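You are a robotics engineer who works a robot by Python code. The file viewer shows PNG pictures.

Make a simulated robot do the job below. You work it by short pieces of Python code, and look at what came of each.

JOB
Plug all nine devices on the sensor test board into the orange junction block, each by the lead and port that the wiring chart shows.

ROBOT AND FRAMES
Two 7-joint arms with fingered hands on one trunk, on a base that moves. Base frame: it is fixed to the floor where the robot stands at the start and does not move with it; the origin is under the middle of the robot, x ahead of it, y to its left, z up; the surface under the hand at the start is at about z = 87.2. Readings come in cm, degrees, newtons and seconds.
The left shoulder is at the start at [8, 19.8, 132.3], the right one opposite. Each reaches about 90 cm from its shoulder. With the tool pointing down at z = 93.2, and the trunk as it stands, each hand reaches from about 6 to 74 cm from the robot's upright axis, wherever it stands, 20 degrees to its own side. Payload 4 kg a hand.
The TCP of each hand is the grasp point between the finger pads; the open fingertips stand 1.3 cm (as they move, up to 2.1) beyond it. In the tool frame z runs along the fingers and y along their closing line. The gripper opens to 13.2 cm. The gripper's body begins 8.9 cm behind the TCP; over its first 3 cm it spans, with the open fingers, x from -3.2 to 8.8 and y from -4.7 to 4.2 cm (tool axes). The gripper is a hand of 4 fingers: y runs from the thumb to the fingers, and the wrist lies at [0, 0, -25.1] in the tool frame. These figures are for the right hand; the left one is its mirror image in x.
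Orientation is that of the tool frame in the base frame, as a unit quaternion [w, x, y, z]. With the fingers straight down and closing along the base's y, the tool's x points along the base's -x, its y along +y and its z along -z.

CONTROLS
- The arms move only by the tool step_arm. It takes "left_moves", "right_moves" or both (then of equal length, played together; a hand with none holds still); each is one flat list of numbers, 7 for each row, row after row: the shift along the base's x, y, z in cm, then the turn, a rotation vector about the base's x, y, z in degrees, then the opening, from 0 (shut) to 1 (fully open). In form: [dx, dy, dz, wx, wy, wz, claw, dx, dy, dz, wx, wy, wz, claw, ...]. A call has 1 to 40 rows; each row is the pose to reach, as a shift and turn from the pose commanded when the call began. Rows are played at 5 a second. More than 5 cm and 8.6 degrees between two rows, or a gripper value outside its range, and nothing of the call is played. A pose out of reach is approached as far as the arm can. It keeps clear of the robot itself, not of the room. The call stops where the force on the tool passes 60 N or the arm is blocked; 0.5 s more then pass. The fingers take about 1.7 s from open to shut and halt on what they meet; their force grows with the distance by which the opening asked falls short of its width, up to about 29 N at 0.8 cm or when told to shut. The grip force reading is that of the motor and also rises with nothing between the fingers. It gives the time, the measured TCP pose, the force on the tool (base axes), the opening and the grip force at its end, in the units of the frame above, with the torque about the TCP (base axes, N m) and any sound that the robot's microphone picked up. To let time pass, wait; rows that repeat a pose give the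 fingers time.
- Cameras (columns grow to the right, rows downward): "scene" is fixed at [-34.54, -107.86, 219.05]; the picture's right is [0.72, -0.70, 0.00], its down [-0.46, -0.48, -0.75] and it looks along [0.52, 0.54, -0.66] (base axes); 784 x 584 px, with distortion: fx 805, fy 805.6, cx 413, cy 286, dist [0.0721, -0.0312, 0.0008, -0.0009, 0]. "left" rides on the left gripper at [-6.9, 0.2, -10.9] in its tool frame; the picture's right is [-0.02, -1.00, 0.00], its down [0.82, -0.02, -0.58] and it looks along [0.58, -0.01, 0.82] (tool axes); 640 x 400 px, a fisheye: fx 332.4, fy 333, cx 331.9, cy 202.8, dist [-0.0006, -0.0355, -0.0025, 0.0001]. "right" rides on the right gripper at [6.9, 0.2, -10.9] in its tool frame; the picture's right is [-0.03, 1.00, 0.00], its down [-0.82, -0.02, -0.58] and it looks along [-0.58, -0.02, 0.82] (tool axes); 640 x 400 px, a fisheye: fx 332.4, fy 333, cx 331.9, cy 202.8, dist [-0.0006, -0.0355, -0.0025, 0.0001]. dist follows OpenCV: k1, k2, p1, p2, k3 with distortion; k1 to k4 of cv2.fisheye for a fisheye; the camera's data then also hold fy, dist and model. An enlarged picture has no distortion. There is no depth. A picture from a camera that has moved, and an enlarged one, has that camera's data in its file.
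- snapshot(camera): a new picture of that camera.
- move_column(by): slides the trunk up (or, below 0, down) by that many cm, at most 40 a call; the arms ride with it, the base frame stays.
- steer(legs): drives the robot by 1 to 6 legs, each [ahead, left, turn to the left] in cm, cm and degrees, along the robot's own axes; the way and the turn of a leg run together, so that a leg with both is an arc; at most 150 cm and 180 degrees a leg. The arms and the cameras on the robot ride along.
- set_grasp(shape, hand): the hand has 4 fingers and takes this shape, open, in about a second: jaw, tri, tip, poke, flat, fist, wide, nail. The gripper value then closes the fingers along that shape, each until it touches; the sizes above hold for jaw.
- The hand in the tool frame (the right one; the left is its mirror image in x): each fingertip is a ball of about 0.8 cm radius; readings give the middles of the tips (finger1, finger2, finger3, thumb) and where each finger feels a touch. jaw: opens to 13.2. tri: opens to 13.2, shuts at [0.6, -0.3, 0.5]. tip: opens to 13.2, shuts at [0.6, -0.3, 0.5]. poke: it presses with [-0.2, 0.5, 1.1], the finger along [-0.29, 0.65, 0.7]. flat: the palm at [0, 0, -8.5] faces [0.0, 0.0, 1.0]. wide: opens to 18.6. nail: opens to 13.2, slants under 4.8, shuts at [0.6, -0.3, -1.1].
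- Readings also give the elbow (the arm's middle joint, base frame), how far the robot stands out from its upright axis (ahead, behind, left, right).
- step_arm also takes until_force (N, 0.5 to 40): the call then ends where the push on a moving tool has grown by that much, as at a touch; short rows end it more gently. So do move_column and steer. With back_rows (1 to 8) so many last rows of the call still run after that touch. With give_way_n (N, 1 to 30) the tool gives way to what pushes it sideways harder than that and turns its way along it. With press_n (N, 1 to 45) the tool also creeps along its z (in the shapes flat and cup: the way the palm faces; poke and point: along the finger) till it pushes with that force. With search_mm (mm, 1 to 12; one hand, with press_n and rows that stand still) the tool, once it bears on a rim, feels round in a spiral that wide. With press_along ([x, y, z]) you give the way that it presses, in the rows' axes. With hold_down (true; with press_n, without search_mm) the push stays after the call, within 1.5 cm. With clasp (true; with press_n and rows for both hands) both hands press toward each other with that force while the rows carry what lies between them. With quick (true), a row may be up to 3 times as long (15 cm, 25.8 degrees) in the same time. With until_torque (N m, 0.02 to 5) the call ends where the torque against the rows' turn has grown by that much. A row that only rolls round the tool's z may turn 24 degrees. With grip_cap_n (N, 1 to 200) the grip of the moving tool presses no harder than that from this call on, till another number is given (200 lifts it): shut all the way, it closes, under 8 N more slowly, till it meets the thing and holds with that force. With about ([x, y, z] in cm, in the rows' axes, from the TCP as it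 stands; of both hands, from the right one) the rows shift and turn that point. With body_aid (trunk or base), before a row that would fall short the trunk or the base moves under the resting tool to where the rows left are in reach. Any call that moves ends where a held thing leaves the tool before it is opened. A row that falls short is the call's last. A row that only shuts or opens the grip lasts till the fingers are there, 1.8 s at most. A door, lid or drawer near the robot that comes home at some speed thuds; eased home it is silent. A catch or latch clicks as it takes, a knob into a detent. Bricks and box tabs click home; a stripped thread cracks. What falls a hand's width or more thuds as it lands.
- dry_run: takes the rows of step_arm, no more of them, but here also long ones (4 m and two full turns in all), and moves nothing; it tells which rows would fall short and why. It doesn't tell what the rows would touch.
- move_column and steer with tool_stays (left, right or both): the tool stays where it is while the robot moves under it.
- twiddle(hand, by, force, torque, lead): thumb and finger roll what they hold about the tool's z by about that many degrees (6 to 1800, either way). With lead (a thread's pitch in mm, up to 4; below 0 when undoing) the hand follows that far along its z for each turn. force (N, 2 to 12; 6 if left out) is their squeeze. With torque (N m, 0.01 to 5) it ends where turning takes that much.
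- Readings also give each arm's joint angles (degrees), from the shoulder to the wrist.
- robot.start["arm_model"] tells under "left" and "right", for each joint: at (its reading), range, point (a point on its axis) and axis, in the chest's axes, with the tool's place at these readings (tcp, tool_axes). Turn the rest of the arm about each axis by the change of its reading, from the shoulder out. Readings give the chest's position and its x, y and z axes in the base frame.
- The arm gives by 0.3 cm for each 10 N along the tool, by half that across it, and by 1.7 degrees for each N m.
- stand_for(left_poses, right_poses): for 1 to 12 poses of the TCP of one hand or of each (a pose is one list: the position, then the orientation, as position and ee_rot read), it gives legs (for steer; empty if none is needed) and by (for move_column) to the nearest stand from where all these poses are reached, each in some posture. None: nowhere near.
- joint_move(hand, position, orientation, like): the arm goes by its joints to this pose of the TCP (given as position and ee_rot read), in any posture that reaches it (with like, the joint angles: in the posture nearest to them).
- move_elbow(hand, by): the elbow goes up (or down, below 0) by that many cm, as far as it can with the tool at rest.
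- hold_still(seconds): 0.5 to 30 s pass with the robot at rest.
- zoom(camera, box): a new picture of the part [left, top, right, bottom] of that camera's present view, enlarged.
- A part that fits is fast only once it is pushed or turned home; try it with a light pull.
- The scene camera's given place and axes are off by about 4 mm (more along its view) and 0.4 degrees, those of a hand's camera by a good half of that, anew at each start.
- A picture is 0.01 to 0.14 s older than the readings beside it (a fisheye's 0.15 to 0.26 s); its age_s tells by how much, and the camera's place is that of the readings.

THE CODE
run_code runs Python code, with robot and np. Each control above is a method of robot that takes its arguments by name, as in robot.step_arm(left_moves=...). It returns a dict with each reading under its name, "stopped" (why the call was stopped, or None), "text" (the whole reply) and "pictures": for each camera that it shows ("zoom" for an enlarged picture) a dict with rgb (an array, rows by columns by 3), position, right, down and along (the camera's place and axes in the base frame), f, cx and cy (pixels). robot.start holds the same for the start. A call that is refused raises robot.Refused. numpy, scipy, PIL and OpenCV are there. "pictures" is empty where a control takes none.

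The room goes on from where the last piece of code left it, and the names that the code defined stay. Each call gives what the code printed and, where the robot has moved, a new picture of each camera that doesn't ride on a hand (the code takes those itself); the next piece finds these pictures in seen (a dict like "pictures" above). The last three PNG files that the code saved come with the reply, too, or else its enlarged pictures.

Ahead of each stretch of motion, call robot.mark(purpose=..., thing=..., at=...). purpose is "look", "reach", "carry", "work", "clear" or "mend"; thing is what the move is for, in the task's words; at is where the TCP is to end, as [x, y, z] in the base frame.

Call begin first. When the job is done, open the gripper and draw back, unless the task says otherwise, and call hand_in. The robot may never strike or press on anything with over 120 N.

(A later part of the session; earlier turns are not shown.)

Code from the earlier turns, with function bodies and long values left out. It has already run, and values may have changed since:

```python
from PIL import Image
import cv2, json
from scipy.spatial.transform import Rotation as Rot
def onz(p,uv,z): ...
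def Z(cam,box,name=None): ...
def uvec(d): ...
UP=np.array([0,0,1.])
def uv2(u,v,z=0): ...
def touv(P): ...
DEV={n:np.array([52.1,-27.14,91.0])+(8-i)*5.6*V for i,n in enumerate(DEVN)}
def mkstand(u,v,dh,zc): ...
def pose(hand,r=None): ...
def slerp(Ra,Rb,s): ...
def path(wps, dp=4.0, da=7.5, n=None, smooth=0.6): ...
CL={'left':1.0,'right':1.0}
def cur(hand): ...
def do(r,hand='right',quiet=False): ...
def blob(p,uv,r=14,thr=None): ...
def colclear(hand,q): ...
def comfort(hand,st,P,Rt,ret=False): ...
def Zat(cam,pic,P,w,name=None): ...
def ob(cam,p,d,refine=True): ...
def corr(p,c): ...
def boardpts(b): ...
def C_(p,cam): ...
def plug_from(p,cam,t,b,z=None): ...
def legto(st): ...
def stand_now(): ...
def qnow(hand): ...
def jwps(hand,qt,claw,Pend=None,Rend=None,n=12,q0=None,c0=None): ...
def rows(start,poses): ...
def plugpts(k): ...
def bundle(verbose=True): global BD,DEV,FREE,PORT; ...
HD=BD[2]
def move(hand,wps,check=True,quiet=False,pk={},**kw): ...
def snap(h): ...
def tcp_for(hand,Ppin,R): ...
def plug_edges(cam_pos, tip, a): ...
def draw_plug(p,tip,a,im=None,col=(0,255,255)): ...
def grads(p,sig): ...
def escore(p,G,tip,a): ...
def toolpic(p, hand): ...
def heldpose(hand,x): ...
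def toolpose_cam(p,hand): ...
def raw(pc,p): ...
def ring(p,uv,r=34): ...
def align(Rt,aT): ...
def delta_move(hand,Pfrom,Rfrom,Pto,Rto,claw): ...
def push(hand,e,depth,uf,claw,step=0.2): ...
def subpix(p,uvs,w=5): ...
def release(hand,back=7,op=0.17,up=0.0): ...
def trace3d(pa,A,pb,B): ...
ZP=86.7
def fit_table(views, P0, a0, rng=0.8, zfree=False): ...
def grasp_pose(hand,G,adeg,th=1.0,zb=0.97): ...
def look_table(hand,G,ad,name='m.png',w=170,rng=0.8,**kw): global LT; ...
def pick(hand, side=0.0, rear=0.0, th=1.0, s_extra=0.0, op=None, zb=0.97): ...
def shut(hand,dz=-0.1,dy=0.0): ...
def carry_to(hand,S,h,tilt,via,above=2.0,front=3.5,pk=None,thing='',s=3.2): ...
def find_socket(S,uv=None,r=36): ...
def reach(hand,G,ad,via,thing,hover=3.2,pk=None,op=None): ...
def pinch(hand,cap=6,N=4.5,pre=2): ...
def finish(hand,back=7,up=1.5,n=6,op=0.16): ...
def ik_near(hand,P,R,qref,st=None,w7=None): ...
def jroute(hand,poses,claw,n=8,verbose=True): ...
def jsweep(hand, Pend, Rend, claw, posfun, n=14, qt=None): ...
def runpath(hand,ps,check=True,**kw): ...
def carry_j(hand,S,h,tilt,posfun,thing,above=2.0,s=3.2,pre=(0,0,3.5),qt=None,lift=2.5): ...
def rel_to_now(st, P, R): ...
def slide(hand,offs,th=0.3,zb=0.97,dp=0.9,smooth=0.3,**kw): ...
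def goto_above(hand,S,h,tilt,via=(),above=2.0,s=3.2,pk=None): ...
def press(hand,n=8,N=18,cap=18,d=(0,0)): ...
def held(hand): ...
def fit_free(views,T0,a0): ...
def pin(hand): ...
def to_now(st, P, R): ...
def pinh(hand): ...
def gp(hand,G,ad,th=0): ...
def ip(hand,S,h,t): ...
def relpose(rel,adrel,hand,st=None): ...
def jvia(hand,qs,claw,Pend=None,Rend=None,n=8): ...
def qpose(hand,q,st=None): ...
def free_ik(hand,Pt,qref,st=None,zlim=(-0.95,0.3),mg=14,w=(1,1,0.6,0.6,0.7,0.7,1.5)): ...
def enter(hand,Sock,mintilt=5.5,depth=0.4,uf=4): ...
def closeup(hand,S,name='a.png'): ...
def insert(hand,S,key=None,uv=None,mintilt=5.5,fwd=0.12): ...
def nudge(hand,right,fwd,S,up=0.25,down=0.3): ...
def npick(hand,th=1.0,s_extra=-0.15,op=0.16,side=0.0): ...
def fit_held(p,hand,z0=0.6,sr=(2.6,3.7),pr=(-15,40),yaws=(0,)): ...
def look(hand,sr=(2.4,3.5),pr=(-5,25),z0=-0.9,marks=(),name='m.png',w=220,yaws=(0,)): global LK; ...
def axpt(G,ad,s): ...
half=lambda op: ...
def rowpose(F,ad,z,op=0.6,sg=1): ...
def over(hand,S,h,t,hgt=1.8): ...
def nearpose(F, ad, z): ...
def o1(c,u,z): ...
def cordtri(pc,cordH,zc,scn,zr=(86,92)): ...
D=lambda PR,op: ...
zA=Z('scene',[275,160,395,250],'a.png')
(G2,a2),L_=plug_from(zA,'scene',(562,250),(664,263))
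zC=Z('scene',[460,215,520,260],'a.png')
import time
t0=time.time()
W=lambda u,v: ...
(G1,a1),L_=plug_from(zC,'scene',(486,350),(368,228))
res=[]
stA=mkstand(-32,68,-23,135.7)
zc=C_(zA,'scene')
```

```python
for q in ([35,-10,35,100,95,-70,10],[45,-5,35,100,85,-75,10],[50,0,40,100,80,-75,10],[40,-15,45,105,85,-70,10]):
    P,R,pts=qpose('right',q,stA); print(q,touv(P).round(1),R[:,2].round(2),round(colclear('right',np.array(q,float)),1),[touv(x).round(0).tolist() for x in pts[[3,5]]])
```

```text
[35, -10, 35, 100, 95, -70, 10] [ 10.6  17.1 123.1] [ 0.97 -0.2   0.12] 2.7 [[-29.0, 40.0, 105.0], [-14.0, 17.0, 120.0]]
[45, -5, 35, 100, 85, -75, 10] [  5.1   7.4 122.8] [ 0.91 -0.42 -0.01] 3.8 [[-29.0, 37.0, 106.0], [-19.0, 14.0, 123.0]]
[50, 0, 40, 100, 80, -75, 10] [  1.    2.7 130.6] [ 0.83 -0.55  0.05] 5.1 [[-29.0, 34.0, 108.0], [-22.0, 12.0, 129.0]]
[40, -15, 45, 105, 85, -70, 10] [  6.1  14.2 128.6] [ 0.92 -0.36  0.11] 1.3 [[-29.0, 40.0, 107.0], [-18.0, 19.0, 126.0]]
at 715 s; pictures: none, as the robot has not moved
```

```python
Gc=uv2(20.2,125.0); Gc=np.array([Gc[0],Gc[1],ZP]); Pc_,Rc_=grasp_pose('left',Gc,HD+103,0,1.3); Pc_=Pc_+[0,0,4.0]
robot.mark(purpose="mend",thing="port 2 red lead's cord, whose plug hangs between the tables",at=Pc_.round(1).tolist())
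r=do(robot.steer(legs=[legto(stA)]),'left')
qR=np.array([42,-8,18,80,80,-70,8.]); P,R,pts=qpose('right',qR); print(touv(P).round(1),R[:,2].round(2),colclear('right',qR))
wR=jwps('right',qR,0.16,n=10)
cR=cur('right'); bk=-cR[1][:,2]
wR=[(P+(bk*3+UP*3)*np.sin(np.pi*i/10),R,c) for i,(P,R,c) in enumerate(wR)]
print([touv(P).round(0).tolist() for P,R,c in wR])
cL=cur('left'); print(touv(cL[0]),cL[1][:,2],cL[1][:,0])
qt=np.array(comfort('left',stand_now(),Pc_,Rc_,True)[1],float); qt=ik_near('left',Pc_,Rc_,qt)
wL=jwps('left',qt,0.16,Pc_,Rc_,n=12); print([touv(P).round(0).tolist() for P,R,c in wL])
```

```text
t 716.8 stopped None | P [57.17, 55.53, 106.16] F [0.1, -0.1, 0.0] T [-0.02, 0.01, 0.0] gap 2.11 gf 0.0
  q [75.7, -27.7, 89.1, 60.2, 27.8, -135.9, -127.3] elbow [38.85, 25.81, 115.66] base [14.88, 8.27, -33.4] chest [15.14, 8.39, 135.69]
   left_fingertips: [[-1.75, 1.82, -1.07], [1.78, 1.86, -1.15], [1.74, -1.82, -1.04], [-1.91, -1.8, -1.07]]
[ 5.  12.5 89.1] [ 0.86 -0.3  -0.42] 3.012629409993316
[[0.0, 57.0, 95.0], [2.0, 54.0, 95.0], [3.0, 50.0, 95.0], [4.0, 45.0, 95.0], [5.0, 41.0, 94.0], [6.0, 36.0, 94.0], [7.0, 32.0, 93.0], [7.0, 27.0, 92.0], [7.0, 22.0, 91.0], [6.0, 17.0, 90.0], [5.0, 12.0, 89.0]]
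[  0.76 122.83 106.16] [-0.09  0.42 -0.9 ] [ 0.79 -0.52 -0.33]
[[1.0, 123.0, 106.0], [2.0, 123.0, 104.0], [4.0, 124.0, 102.0], [6.0, 124.0, 100.0], [8.0, 124.0, 99.0], [9.0, 124.0, 97.0], [11.0, 124.0, 96.0], [13.0, 124.0, 94.0], [14.0, 124.0, 93.0], [16.0, 124.0, 92.0], [18.0, 124.0, 91.0], [19.0, 124.0, 91.0], [21.0, 123.0, 90.0]]
at 717 s; pictures: scene
```

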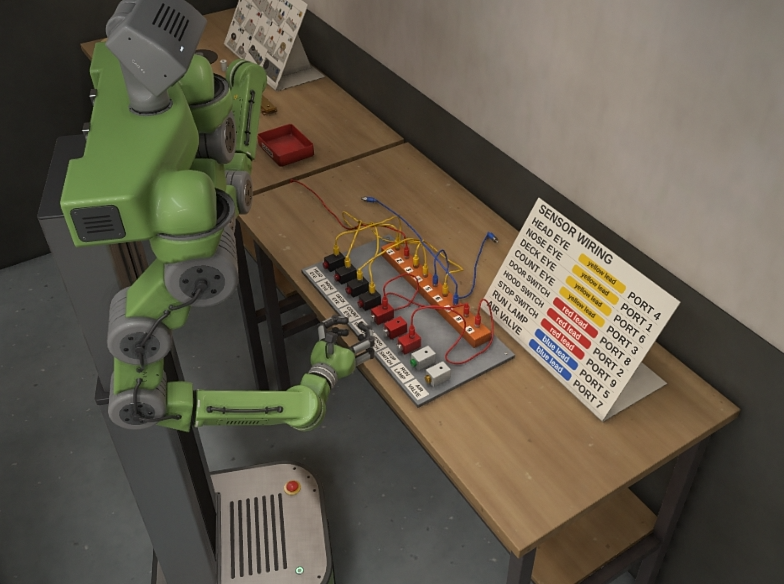

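```python
qR=np.array([58,-8,26,82,75,-68,8.]); P,R,pts=qpose('right',qR); print(touv(P).round(1),R[:,2].round(2),colclear('right',qR))
wR=jwps('right',qR,0.16,n=10); bk=-uvec(HD)
wR=[(P+(bk*7+UP*2)*np.sin(np.pi*i/10),R,c) for i,(P,R,c) in enumerate(wR)]
print([touv(P).round(0).tolist() for P,R,c in wR])
wL=jwps('left',qt,0.16,Pc_,Rc_,n=12); wL=[(P+UP*2.0*np.sin(np.pi*i/12),R,c) for i,(P,R,c) in enumerate(wL)]
n=max(len(path(wL)),len(path(wR))); psL=path(wL,n=n); psR=path(wR,n=n)
kw=dict(left_moves=rows(cL,psL),right_moves=rows(cR,psR)); d=robot.dry_run(**kw)['text']; print(n,d)
if d.count('fall short')==0:
    r=do(robot.step_arm(**kw),'left'); CL['left']=0.16; CL['right']=0.16
    p=snap('left'); Image.fromarray(cv2.resize(p['rgb'],(1280,800),interpolation=cv2.INTER_CUBIC)).save('a.png'); zA=Z('scene',[270,155,370,230],'b.png')
```

```text
[-6.4 -1.3 96.8] [ 0.69 -0.62 -0.37] 2.820861755464705
[[0.0, 57.0, 95.0], [1.0, 53.0, 95.0], [1.0, 48.0, 95.0], [1.0, 43.0, 95.0], [1.0, 37.0, 96.0], [1.0, 30.0, 96.0], [1.0, 24.0, 96.0], [-0.0, 17.0, 96.0], [-2.0, 11.0, 96.0], [-4.0, 4.0, 96.0], [-6.0, -1.0, 97.0]]
20 right hand would fall short: row 2, 3, 4, 5, 6, 7, 8, 9, 10, 11, 12, 13, 14, 15, 16, 17, 18, 19, 20 (row 2: the arm would meet the robot's body; short by 1.6 cm and 2.0 degrees; another posture of the arm reaches the last pose; with body_aid the robot looks for a place from which the rows are in reach)
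left fingertips at the last pose, as now bent (base frame): [[78.7, 50.3, 91.3], [78.5, 53.9, 91.3], [74.9, 53.7, 91.3], [75.1, 50.0, 91.3]]
right fingertips at the last pose, as now bent (base frame): [[26.8, -65.4, 99.7], [24.5, -66.4, 97.1], [25.8, -63.6, 94.9], [28.1, -62.7, 97.5]]
at 717 s; pictures: scene
```

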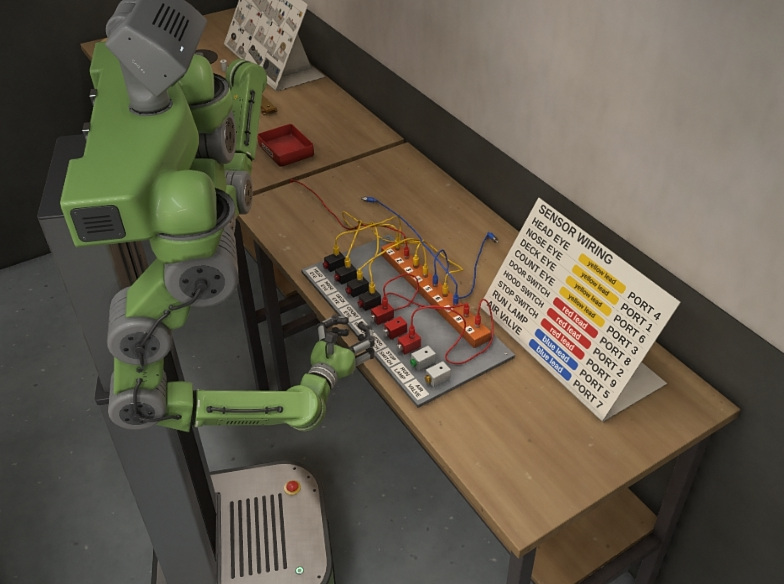

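```python
for qR in ([50,-8,26,82,78,-68,8.],[45,-5,30,80,80,-68,8.],[40,-10,30,85,80,-60,8.]):
  for b,u_ in ((0,4),(2,4),(0,1)):
    wR=jwps('right',np.array(qR),0.16,n=10)
    wR=[(P+(bk*b+UP*u_)*np.sin(np.pi*i/10),R,c) for i,(P,R,c) in enumerate(wR)]
    psR=path(wR,n=20); d=robot.dry_run(right_moves=rows(cR,psR))['text']; print(qR,b,u_,d.split('\n')[0][:110],[touv(P).round(0).tolist() for P,R,c in wR[2::2]])
```

```text
[50, -8, 26, 82, 78, -68, 8.0] 0 4 right hand would fall short: row 4, 5, 6, 7, 8, 9, 10, 11, 12, 13, 14, 15, 16, 17, 18, 19, 20 (row 4: the arm  [[5.0, 49.0, 97.0], [9.0, 39.0, 98.0], [9.0, 27.0, 98.0], [7.0, 15.0, 98.0], [1.0, 3.0, 98.0]]
[50, -8, 26, 82, 78, -68, 8.0] 2 4 right hand would fall short: row 3, 4, 5, 6, 7, 8, 9, 10, 11, 12, 13, 14, 15, 16, 17, 18, 19, 20 (row 3: the a [[4.0, 49.0, 97.0], [7.0, 39.0, 98.0], [7.0, 27.0, 98.0], [6.0, 15.0, 98.0], [1.0, 3.0, 98.0]]
[50, -8, 26, 82, 78, -68, 8.0] 0 1 right hand would fall short: row 4, 5, 6, 7, 8, 9, 10, 11, 12, 13, 14, 15, 16, 17, 18, 19, 20 (row 4: the arm  [[5.0, 49.0, 95.0], [9.0, 39.0, 95.0], [9.0, 27.0, 96.0], [7.0, 15.0, 96.0], [1.0, 3.0, 98.0]]
[45, -5, 30, 80, 80, -68, 8.0] 0 4 every row is in reach [[6.0, 49.0, 98.0], [10.0, 39.0, 100.0], [12.0, 28.0, 101.0], [10.0, 16.0, 102.0], [6.0, 4.0, 104.0]]
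[45, -5, 30, 80, 80, -68, 8.0] 2 4 right hand would fall short: row 3, 4, 5, 6, 7, 8, 9, 10, 11, 12, 13, 14, 15, 16, 17, 18, 19, 20 (row 3: the a [[5.0, 49.0, 98.0], [8.0, 39.0, 100.0], [10.0, 28.0, 101.0], [9.0, 16.0, 102.0], [6.0, 4.0, 104.0]]
[45, -5, 30, 80, 80, -68, 8.0] 0 1 every row is in reach [[6.0, 49.0, 96.0], [10.0, 39.0, 97.0], [12.0, 28.0, 98.0], [10.0, 16.0, 101.0], [6.0, 4.0, 104.0]]
[40, -10, 30, 85, 80, -60, 8.0] 0 4 every row is in reach [[6.0, 50.0, 98.0], [10.0, 41.0, 100.0], [12.0, 30.0, 102.0], [11.0, 19.0, 104.0], [8.0, 7.0, 105.0]]
[40, -10, 30, 85, 80, -60, 8.0] 2 4 right hand would fall short: row 4, 5, 6, 7, 8, 9, 10, 11, 12, 13, 14, 15, 16, 17, 18, 19, 20 (row 4: the arm  [[5.0, 50.0, 98.0], [8.0, 41.0, 100.0], [10.0, 30.0, 102.0], [10.0, 19.0, 104.0], [8.0, 7.0, 105.0]]
[40, -10, 30, 85, 80, -60, 8.0] 0 1 every row is in reach [[6.0, 50.0, 96.0], [10.0, 41.0, 97.0], [12.0, 30.0, 99.0], [11.0, 19.0, 102.0], [8.0, 7.0, 105.0]]
at 717 s; pictures: scene
```

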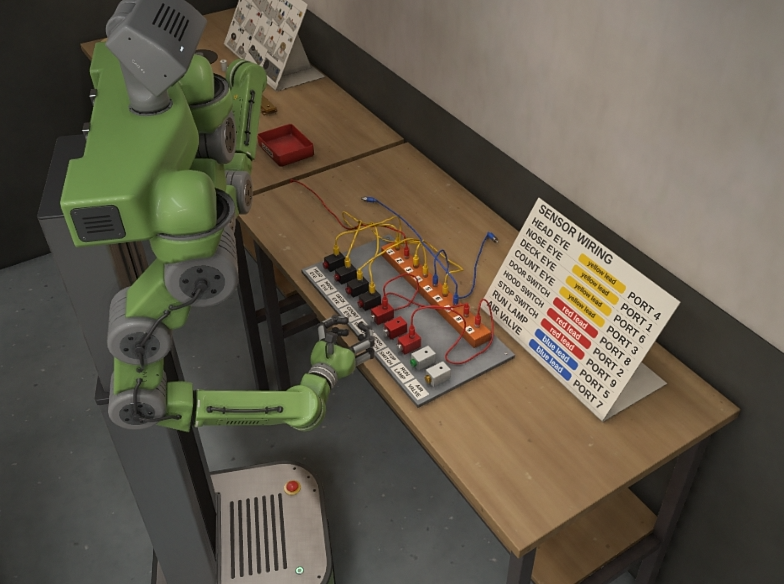

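```python
wR=jwps('right',np.array([45,-5,30,80,80,-68,8.]),0.16,n=10); wR=[(P+UP*4*np.sin(np.pi*i/10),R,c) for i,(P,R,c) in enumerate(wR)]
psR=path(wR,n=20); kw=dict(left_moves=rows(cL,psL),right_moves=rows(cR,psR)); d=robot.dry_run(**kw)['text']; print(d)
if d.count('fall short')==0:
    r=do(robot.step_arm(**kw),'left'); CL['left']=0.16; CL['right']=0.16
    p=snap('left'); Image.fromarray(cv2.resize(p['rgb'],(1280,800),interpolation=cv2.INTER_CUBIC)).save('a.png'); zA=Z('scene',[270,155,370,230],'b.png')
```

```text
every row is in reach
left fingertips at the last pose, as now bent (base frame): [[78.7, 50.3, 91.3], [78.5, 53.9, 91.3], [74.9, 53.7, 91.3], [75.1, 50.0, 91.3]]
right fingertips at the last pose, as now bent (base frame): [[39.4, -62.7, 106.3], [37.7, -64.4, 103.7], [38.6, -61.5, 101.3], [40.3, -59.8, 104.0]]
t 721.8 stopped None | P [76.91, 51.94, 90.34] F [0.1, 1.1, -0.3] T [0.01, 0.02, -0.03] gap 2.12 gf 0.0
  q [69.3, 24.4, 52.0, 13.2, 34.9, -108.7, 1.1] elbow [51.97, 34.01, 119.46] base [14.87, 8.26, -33.4] chest [15.05, 7.9, 135.2]
   left_fingertips: [[-1.75, 1.82, -1.07], [1.78, 1.86, -1.15], [1.74, -1.82, -1.04], [-1.97, -1.87, -1.08]]
   left joints allow a turn about the tool's z of: [180.0, -170.0]
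   right joints allow a turn about the tool's z of: [190.0, -180.0]
at 722 s; pictures: scene, a.png, b.png
```

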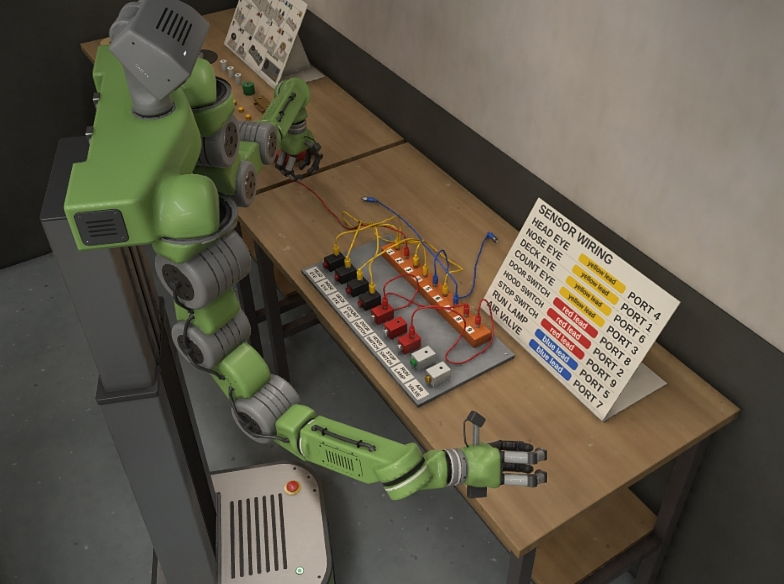

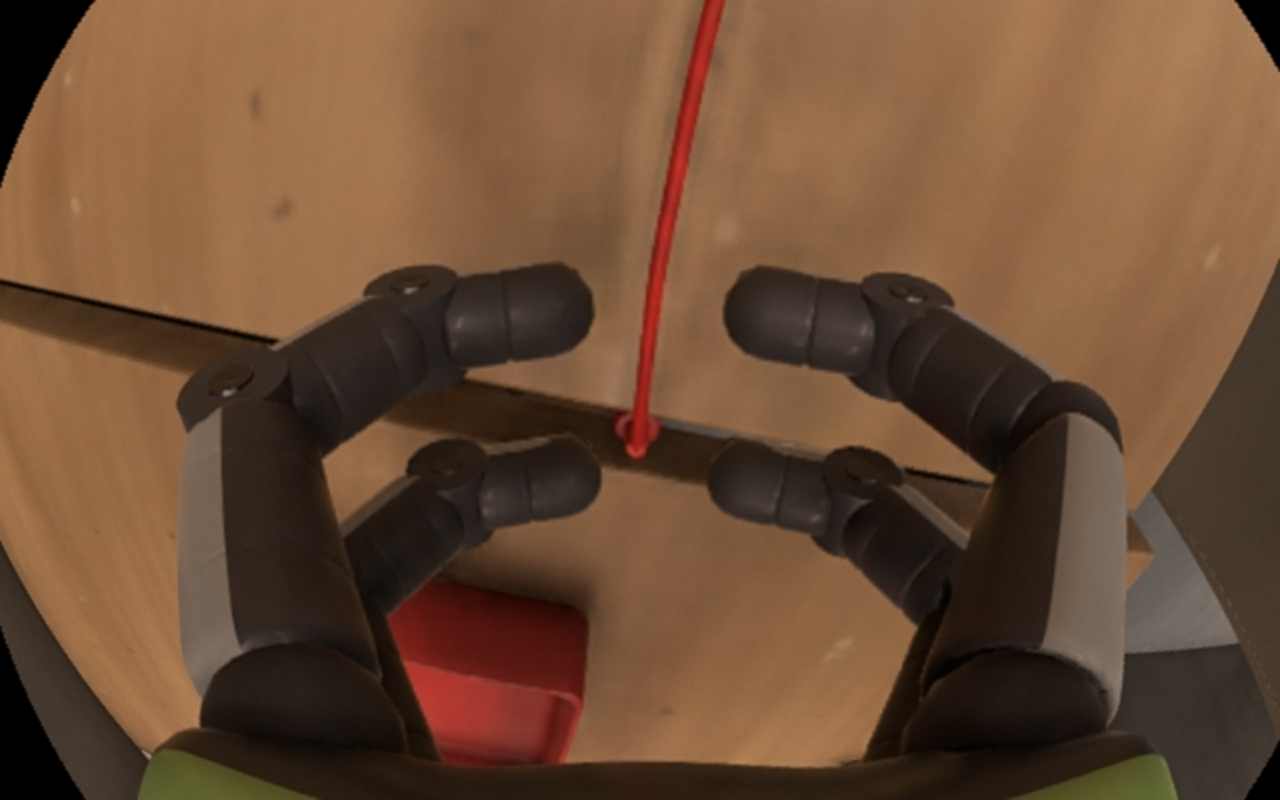

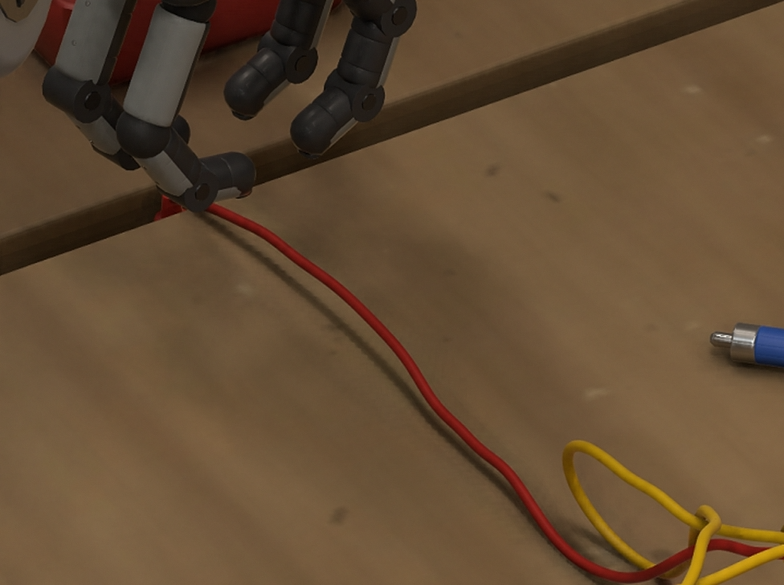

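```python
pc=C_(p,'left'); zc=C_(zA,'scene')
cordH=np.array([(713,5),(697,70),(683,140),(668,210),(657,280),(649,340),(643,400),(637,450)],float)/2
scn=[(160,198),(185,200),(212,209),(245,224),(275,240),(305,263),(340,288),(375,325),(405,355),(435,405),(470,440)]
C3=cordtri(pc,cordH,zc,scn,zr=(85.5,90))
print([touv(x).round(1).tolist() for x in C3])
print('edge',[touv(x).round(1)[:2].tolist() for x in onz(pc,np.array([(470,380),(600,407),(700,425),(980,483)],float)/2,86)])
Pcam,Rcam=toolpose_cam(p,'left'); print(Pcam,pose('left')[0])
```

```text
[76.35 45.12 87.6 ] 0.3
[76.56 46.5  87.65] 0.4
[76.73 48.03 87.5 ] 0.4
[76.93 49.66 87.35] 0.4
[77.07 51.43 87.2 ] 0.3
[77.17 53.21 86.9 ] 0.2
[77.24 55.34 86.45] 0.2
[77.34 57.87 85.5 ] 0.4
[[21.5, 116.2, 87.6], [21.5, 117.6, 87.6], [21.4, 119.1, 87.5], [21.3, 120.8, 87.3], [21.1, 122.5, 87.2], [20.8, 124.3, 86.9], [20.5, 126.4, 86.4], [20.1, 128.9, 85.5]]
edge [[25.3, 127.2], [21.6, 127.2], [18.7, 127.1], [8.7, 127.2]]
[77.05 52.   90.36] [76.91 51.94 90.34]
at 722 s; pictures: none, as the robot has not moved
```

```python
LT=dict(G=np.array([77.2,54.1,ZP]),ad=86.5,Pc=Pcam,Rc=Rcam,p=p)
def ngrip(hand,th=0.5,op=0.16,cap=7):
    G,ad=LT['G'],LT['ad']; Pg,Rg=grasp_pose(hand,G,ad,th,1.2)
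    D=lambda P,c=op: delta_move(hand,LT['Pc'],LT['Rc'],P,Rg,c)
    w=[D(Pg+[0,0,1.3]),D(Pg)] if LT['Pc'][2]>Pg[2]+2 else [D(Pg)]
    r=move(hand,w,check=True,pk=dict(dp=1.1,da=4,smooth=0.25),quiet=True)
    if r is None: return
    r=do(robot.step_arm(**{hand+'_moves':[0,0,0,0,0,0,op]*1+[0,0,0,0,0,0,0.0]*2},press_n=3,press_along=[0,0,-1],grip_cap_n=cap),hand); CL[hand]=0.0
    p=snap(hand); P,Rt=pose(hand); Z_=Zat(hand,p,P,260,'a.png'); return r
robot.mark(purpose="mend",thing="port 2 red lead's cord, whose plug hangs between the tables",at=[77.1,52.3,86.0])
ngrip('left');
```

```text
t 725.2 stopped None | P [76.9, 52.35, 85.68] F [-0.1, 0.7, 2.7] T [-0.03, 0.02, 0.03] gap 0.0 gf 7.0
  q [69.4, 27.4, 41.6, 16.1, 31.6, -102.4, -7.1] elbow [52.57, 34.55, 117.12] base [14.87, 8.26, -33.4] chest [15.08, 8.09, 134.77]
   left_fingertips: [[-1.81, 0.7, -0.99], [1.76, 0.68, -0.97], [1.84, -0.7, -0.96], [-1.87, -0.89, -0.97]]
   left_touch: [[-1.81, 0.66, -0.21], [1.88, 0.64, -0.13], [1.82, -0.65, -0.2], [-1.69, -0.78, -0.2]]
   left joints allow a turn about the tool's z of: [170.0, -180.0]
at 726 s; pictures: scene, a.png
```

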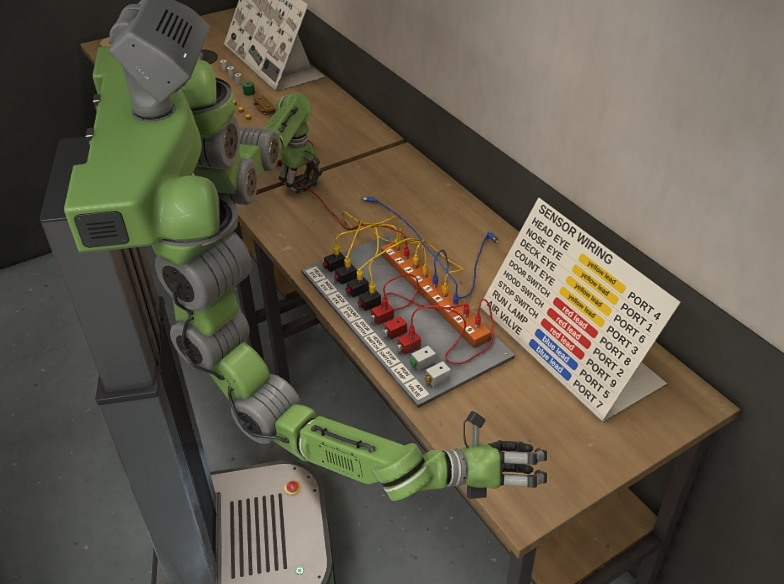

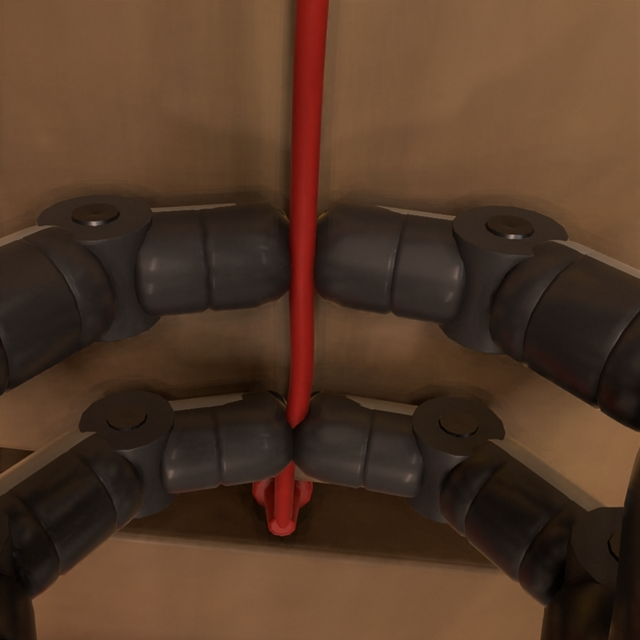

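```python
c=cur('left'); a=uvec(86.5)
r=move('left',[(c[0]+[0,0,4.5],c[1],0.0),(c[0]+[0,0,7.5]-a*0.8,c[1],0.0)],pk=dict(dp=1.0,da=4,smooth=0.3))
p=snap('left'); Zat('left',p,pose('left')[0],300,'a.png'); zA=Z('scene',[270,140,350,200],'b.png')
```

```text
t 728.1 stopped None | P [76.97, 51.57, 93.14] F [0.1, -0.6, -1.2] T [-0.05, 0.01, -0.01] gap 0.0 gf 6.6
  q [68.7, 22.8, 56.8, 14.3, 37.8, -115.0, -0.2] elbow [51.75, 33.73, 119.92] base [14.87, 8.26, -33.4] chest [15.12, 8.1, 134.77]
   left_fingertips: [[-1.81, 0.7, -0.99], [1.84, 0.61, -0.98], [1.84, -0.7, -0.96], [-1.87, -0.89, -0.97]]
   left joints allow a turn about the tool's z of: [180.0, -170.0]
at 729 s; pictures: scene, a.png, b.png
```

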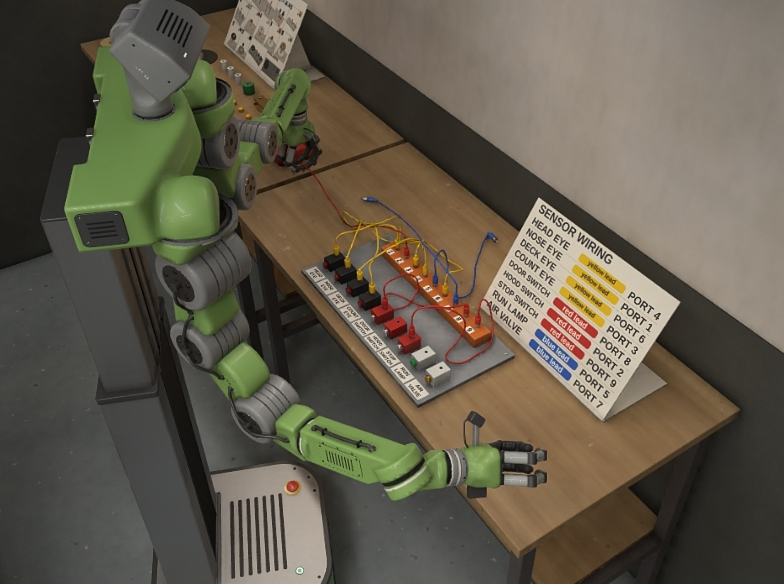

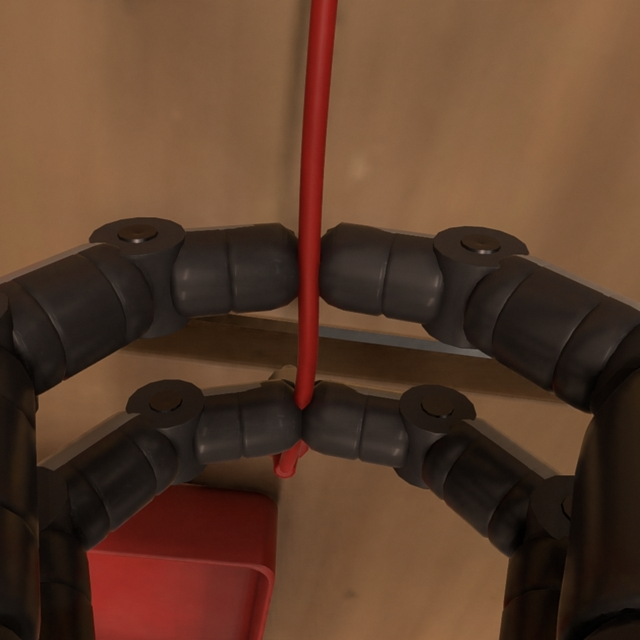

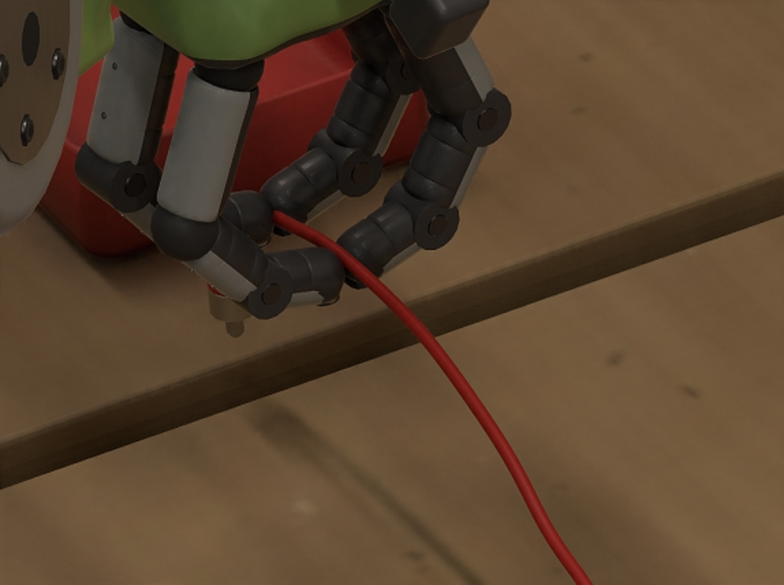

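```python
c=cur('left'); b=-uvec(HD+92)
Pend=c[0]+b*13+[0,0,-7.0]
robot.mark(purpose="mend",thing="port 2 red lead's plug, laid back on the table",at=Pend.round(1).tolist())
r=move('left',[(c[0]+b*4+[0,0,-1.5],c[1],0.0),(c[0]+b*7+[0,0,-3.4],c[1],0.0),(c[0]+b*10.5+[0,0,-5.5],c[1],0.0),(Pend,c[1],0.0)],pk=dict(dp=1.3,da=4,smooth=0.3))
p=snap('left'); zl=Zat('left',p,pose('left')[0]-b*2,300,'a.png'); zA=Z('scene',[280,160,360,220],'b.png')
```

```text
t 732.3 stopped None | P [74.73, 38.58, 86.13] F [-0.4, 0.1, 0.4] T [0.01, 0.02, -0.01] gap 0.0 gf 6.6
  q [57.1, -4.2, 71.0, 24.2, 35.7, -110.9, 9.2] elbow [46.64, 26.24, 114.37] base [14.87, 8.26, -33.4] chest [15.01, 8.08, 134.42]
   left_fingertips: [[-1.81, 0.7, -0.99], [1.84, 0.61, -0.98], [1.84, -0.7, -0.96], [-1.87, -0.89, -0.97]]
   left joints allow a turn about the tool's z of: [190.0, -160.0]
at 732 s; pictures: scene, a.png, b.png
```

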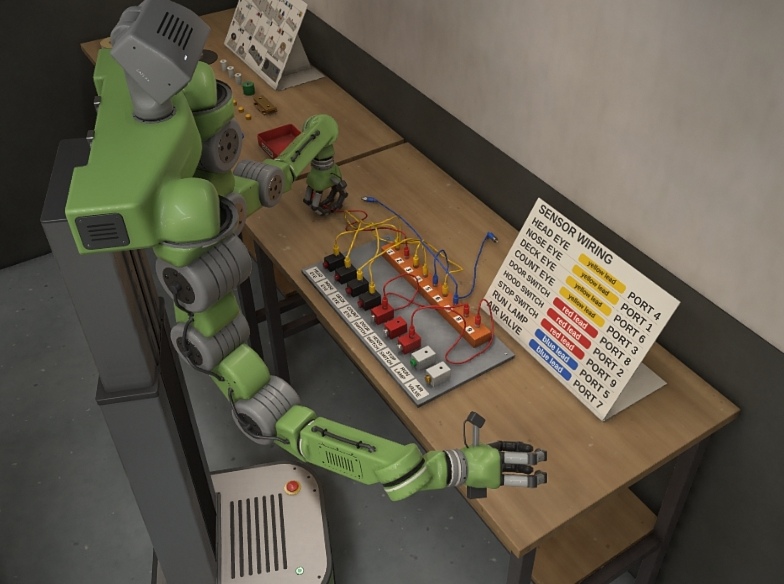

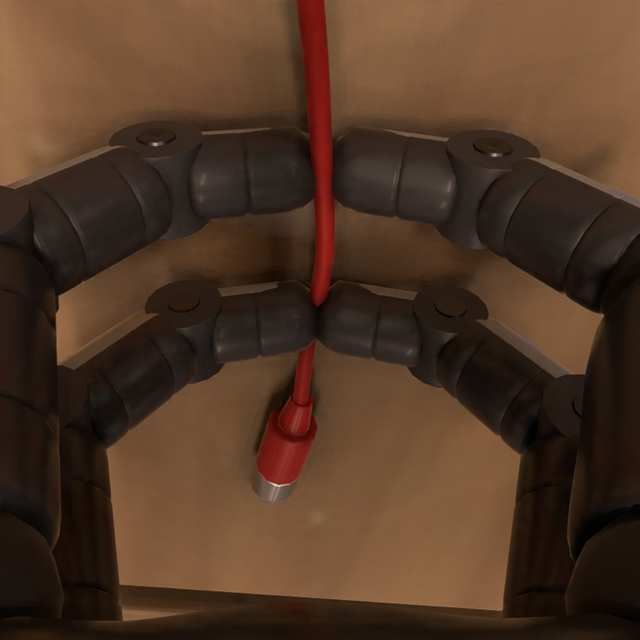

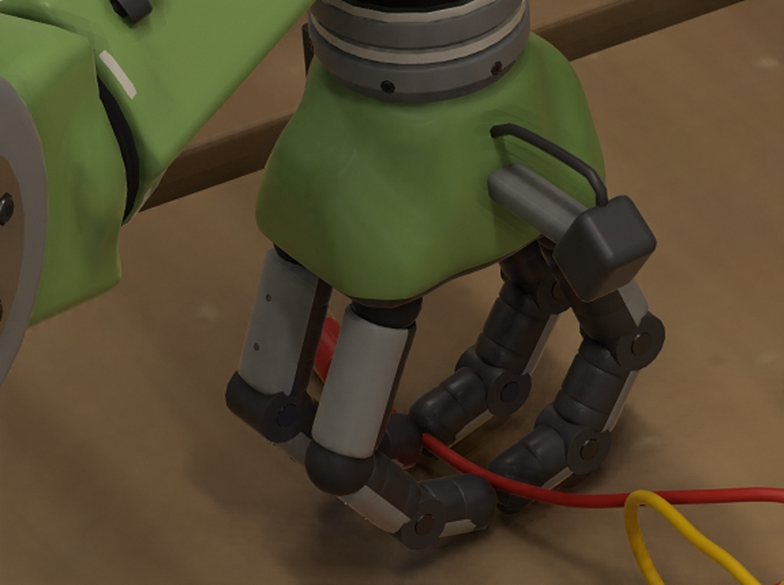

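```python
lc=C_(zl,'left'); Bp,Cp=onz(lc,[(301,398),(271,489)],ZP); a=(Cp-Bp)/np.linalg.norm(Cp-Bp); ad=np.degrees(np.arctan2(a[1],a[0])); G=Bp+a*1.54; print(Bp,Cp,np.linalg.norm(Cp-Bp),ad,G)
look_table('left',G,ad,name='a.png',w=150,rng=0.6); print(touv(LT['G']),LT['Pc'])
```

```text
[75.48 43.25 86.7 ] [76.58 47.25 86.7 ] 4.149638300095269 74.60109853435195 [75.89 44.73 86.7 ]
plug [75.88 44.73 86.68] head 74.1 pitch 0.2 score 2.42 shift [-0.01  0.   -0.02]
[ 21.16 115.71  86.68] [74.89 38.5  86.  ]
at 732 s; pictures: a.png
```

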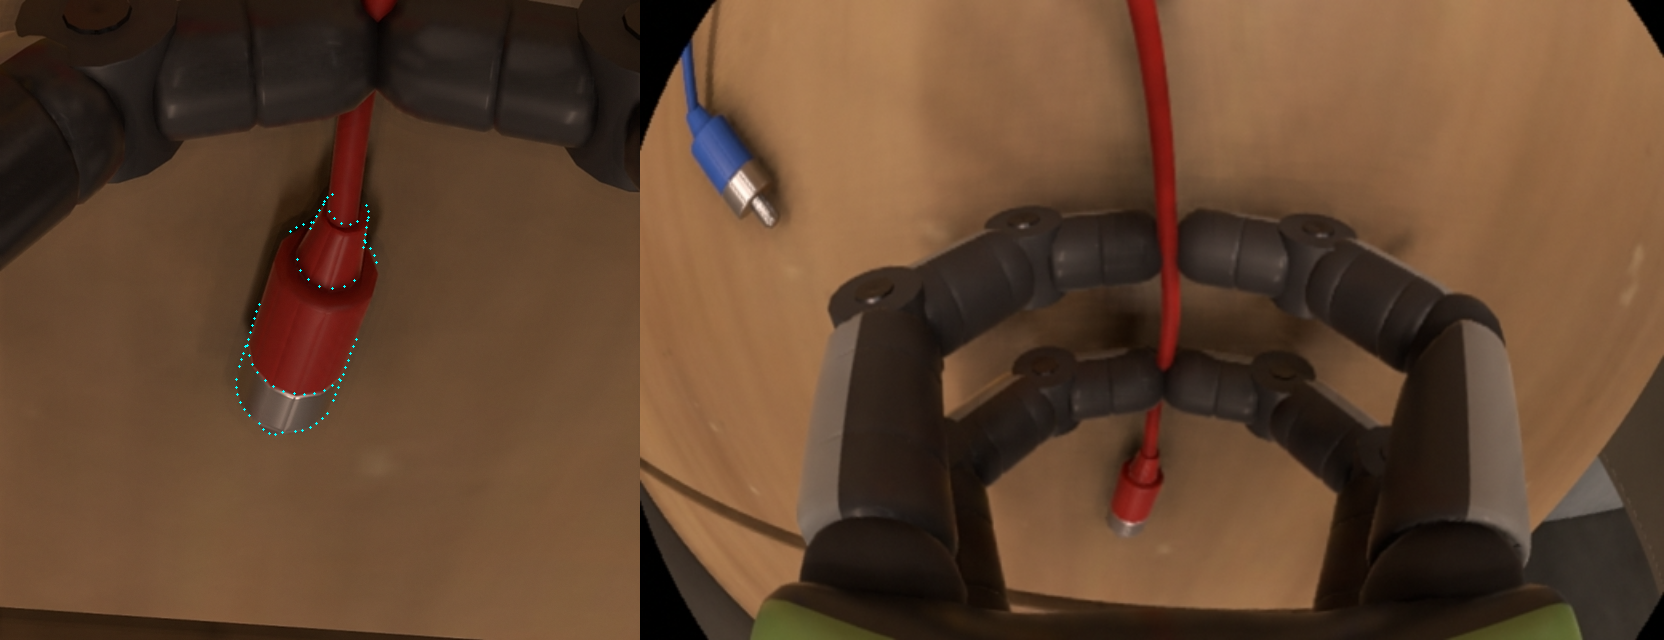

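```python
G,ad=LT['G'],LT['ad']; Pg,Rg=grasp_pose('left',G,ad+2,0.5,1.3)
tgt=delta_move('left',LT['Pc'],LT['Rc'],Pg,Rg,0.17); c=cur('left')
ps=[(c[0],c[1],0.17)]*2+path([(c[0],c[1],0.17),(c[0]*0.5+tgt[0]*0.5+[0.08,0,0],slerp(c[1],tgt[1],0.6),0.17),tgt],dp=1.1,da=4,smooth=0.25)
robot.mark(purpose="reach",thing="port 2 red lead's free plug for the HOOD SWITCH",at=tgt[0].round(1).tolist())
r=runpath('left',ps)
look_table('left',G,ad,name='a.png',w=170,rng=0.8);
```

```text
t 734.9 stopped None | P [75.47, 43.18, 86.2] F [-0.4, 0.0, -0.7] T [0.01, -0.02, -0.01] gap 2.2 gf 0.0
  q [61.8, 3.5, 64.1, 23.3, 35.4, -109.9, -6.9] elbow [48.16, 28.59, 114.61] base [14.87, 8.26, -33.4] chest [15.03, 8.12, 134.42]
   left_fingertips: [[-1.79, 1.95, -1.09], [1.8, 2.02, -1.11], [1.88, -1.96, -1.15], [-1.82, -1.99, -1.06]]
   left joints allow a turn about the tool's z of: [170.0, -180.0]
plug [76.13 43.41 86.71] head 74.0 pitch -2.0 score 0.88 shift [ 0.25 -1.32  0.04]
at 736 s; pictures: scene, a.png
```

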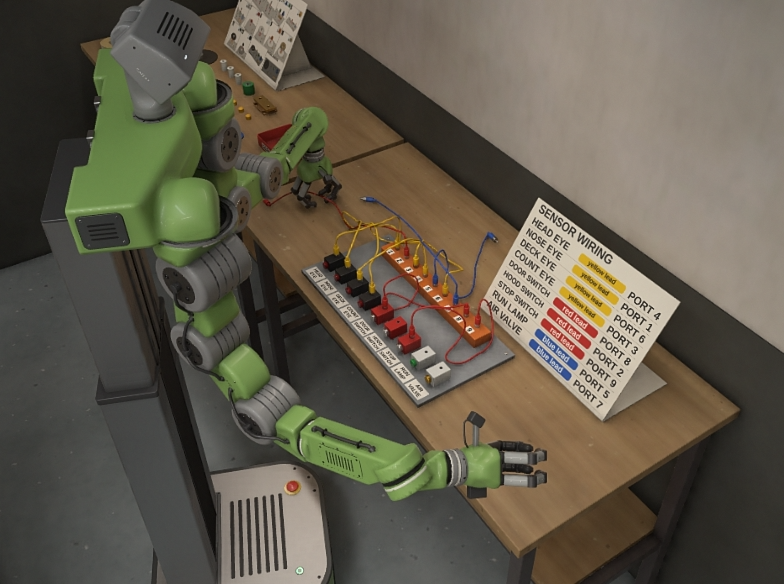

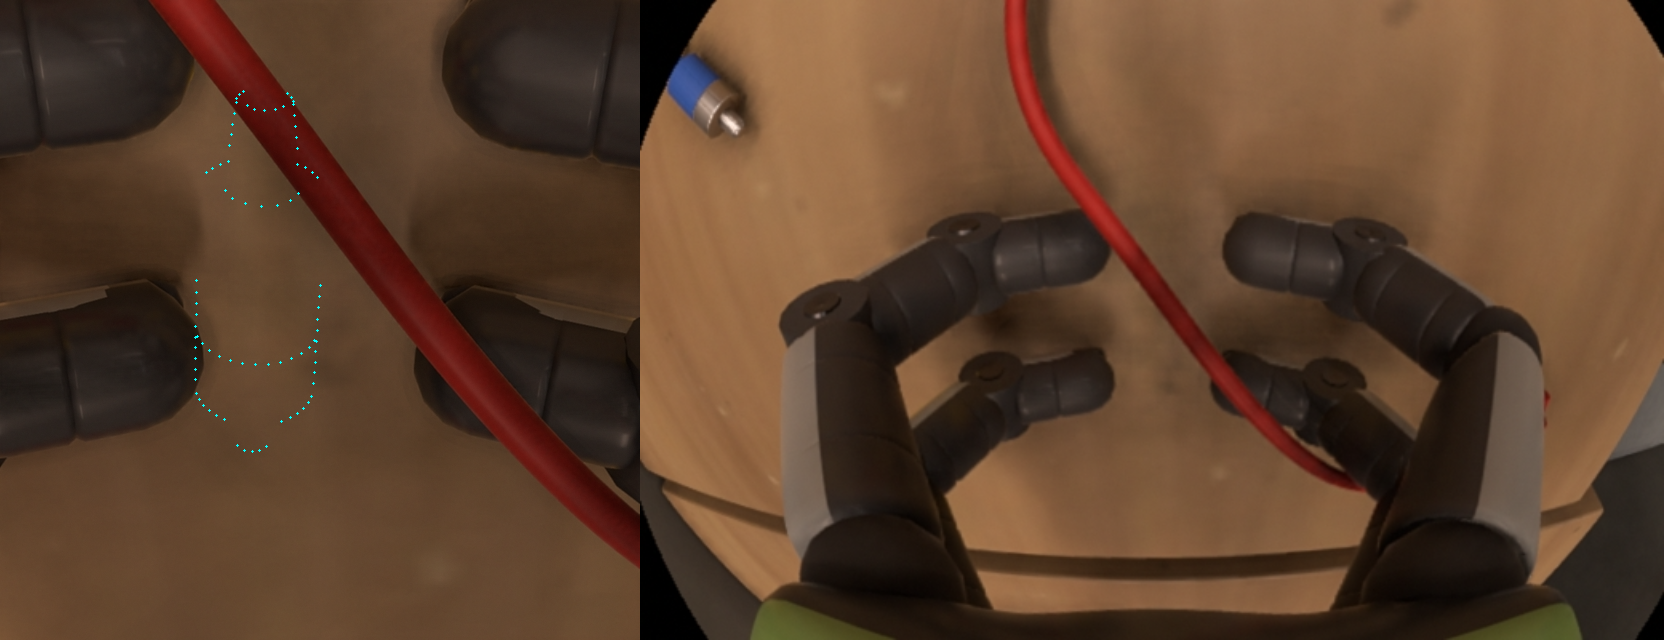

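```python
zA=Z('scene',[240,165,360,255],'b.png'); p=snap('left'); Image.fromarray(cv2.resize(p['rgb'],(1280,800),interpolation=cv2.INTER_CUBIC)).save('a.png'); zB=Z('scene',[245,185,305,230],'c.png')
```

```text
at 740 s; pictures: b.png, a.png, c.png
```

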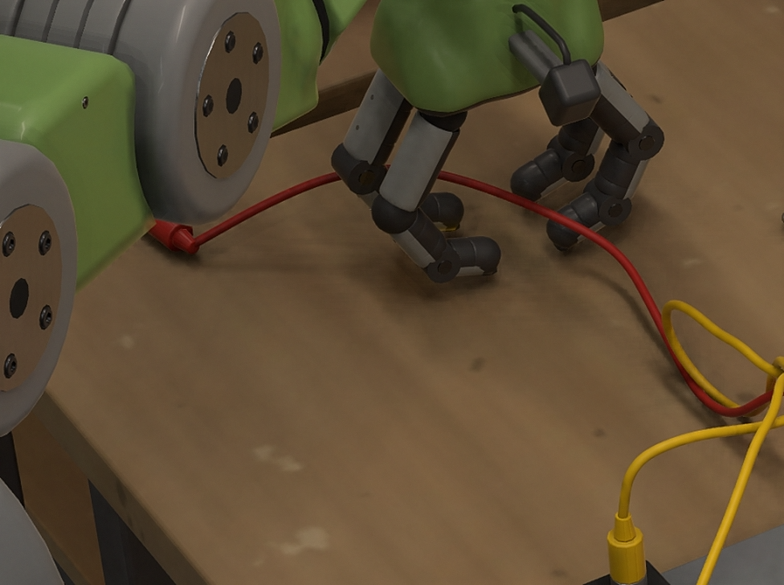

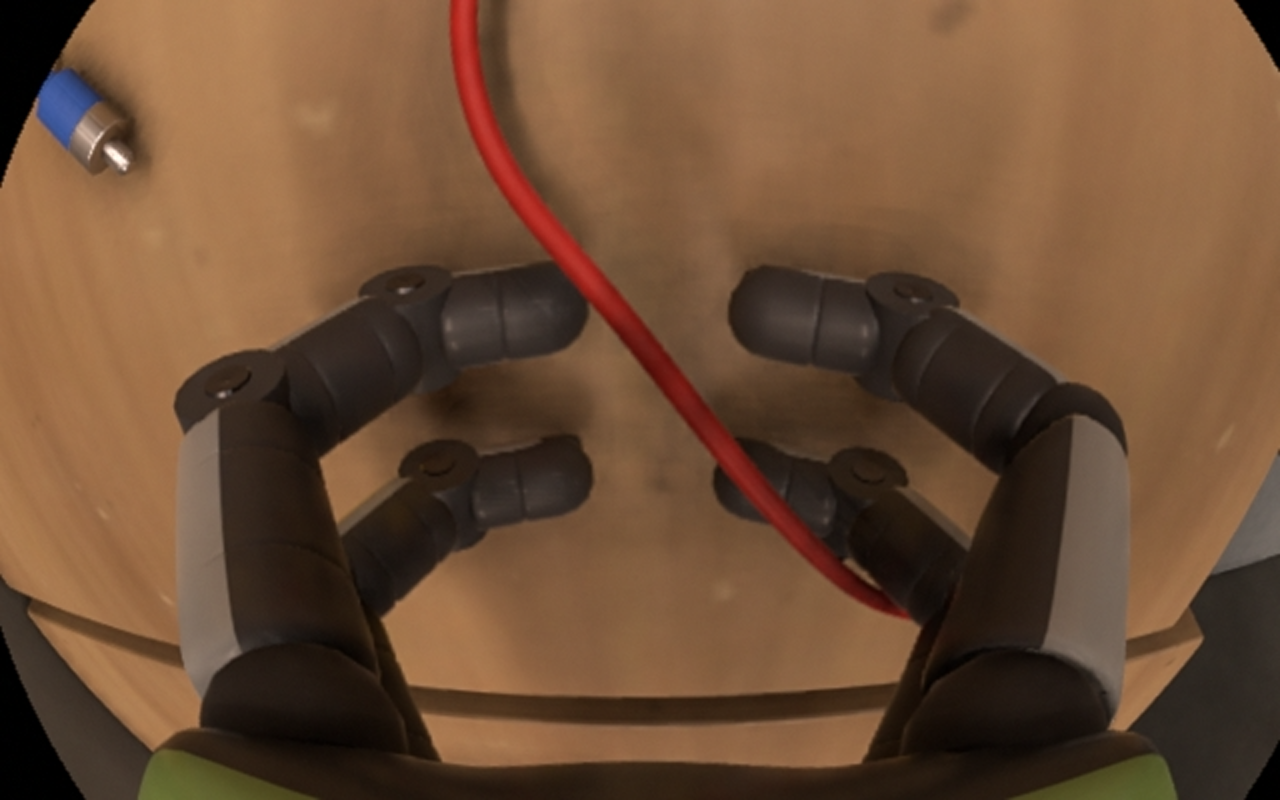

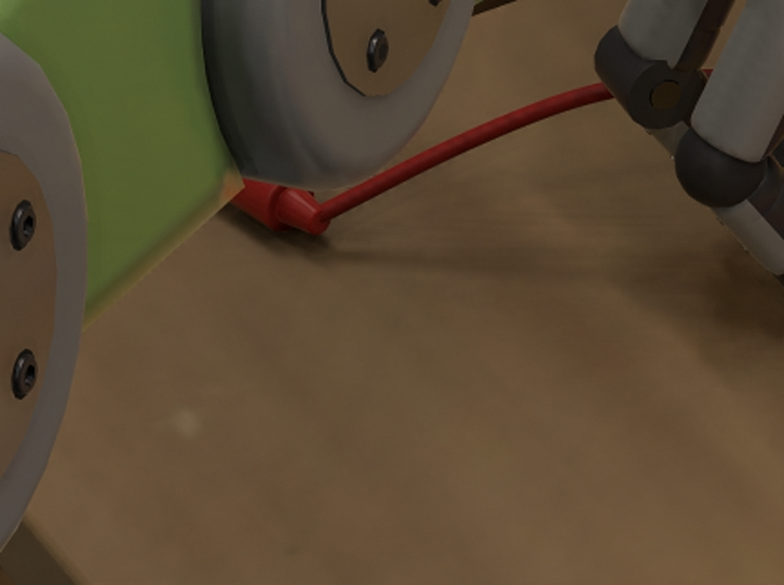

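```python
zc=C_(zB,'scene'); Bp,Cp=onz(zc,[(322,222),(255,199)],ZP); a=(Cp-Bp)/np.linalg.norm(Cp-Bp); ad=np.degrees(np.arctan2(a[1],a[0])); G=Bp+a*1.54; print(touv(Bp),ad,G)
Ph,Rh=grasp_pose('left',G,ad,0,1.3); Ph=Ph+[0,0,4.0]; print(comfort('left',stand_now(),Ph,Rh,True))
c=cur('left'); Rm=Rot.from_rotvec([0,0,8],degrees=True).as_matrix()@c[1]; bb=-uvec(c and 76)
ps=[(c[0]+[0,0,0.3],c[1],0.3),(c[0]+[0,0,0.9]+bb*0.3,slerp(c[1],Rm,0.3),0.45),(c[0]+[0,0,1.9]+bb*0.7,slerp(c[1],Rm,0.65),0.55),(c[0]+[0,0,3.2]+bb*1.0,Rm,0.55)]
ps+=path([ps[-1],(c[0]+[-1,0,6.0],Rm,0.5),(Ph+[3,-1,2.0],Rh,0.3),(Ph,Rh,0.16)],dp=2.2,da=5,smooth=0.4)
robot.mark(purpose="mend",thing="port 2 red lead's free plug, which rolled away",at=Ph.round(1).tolist())
r=runpath('left',ps)
look_table('left',G,ad,name='a.png',w=200,rng=1.5);
```

```text
[  9.56 120.91  86.7 ] 107.13367619327911 [65.01 53.47 86.7 ]
(23, [77, 2, 46, 60, 53, -138, 27])
t 743.9 stopped None | P [65.36, 51.63, 90.14] F [-0.5, 0.6, 0.8] T [-0.03, -0.02, 0.04] gap 2.52 gf 3.4
  q [77.5, -7.5, 80.1, 22.5, 39.4, -117.0, 12.5] elbow [43.03, 30.53, 116.26] base [14.87, 8.26, -33.4] chest [14.98, 8.12, 134.42]
   left_fingertips: [[-1.79, 1.95, -1.09], [1.82, 1.91, -1.15], [1.79, -1.85, -1.12], [-1.94, -2.16, -1.09]]
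   left joints allow a turn about the tool's z of: [200.0, -160.0]
plug [66.5  54.52 86.7 ] head 98.5 pitch -0.4 score 1.19 shift [1.49 1.06 0.  ]
at 744 s; pictures: scene, a.png
```

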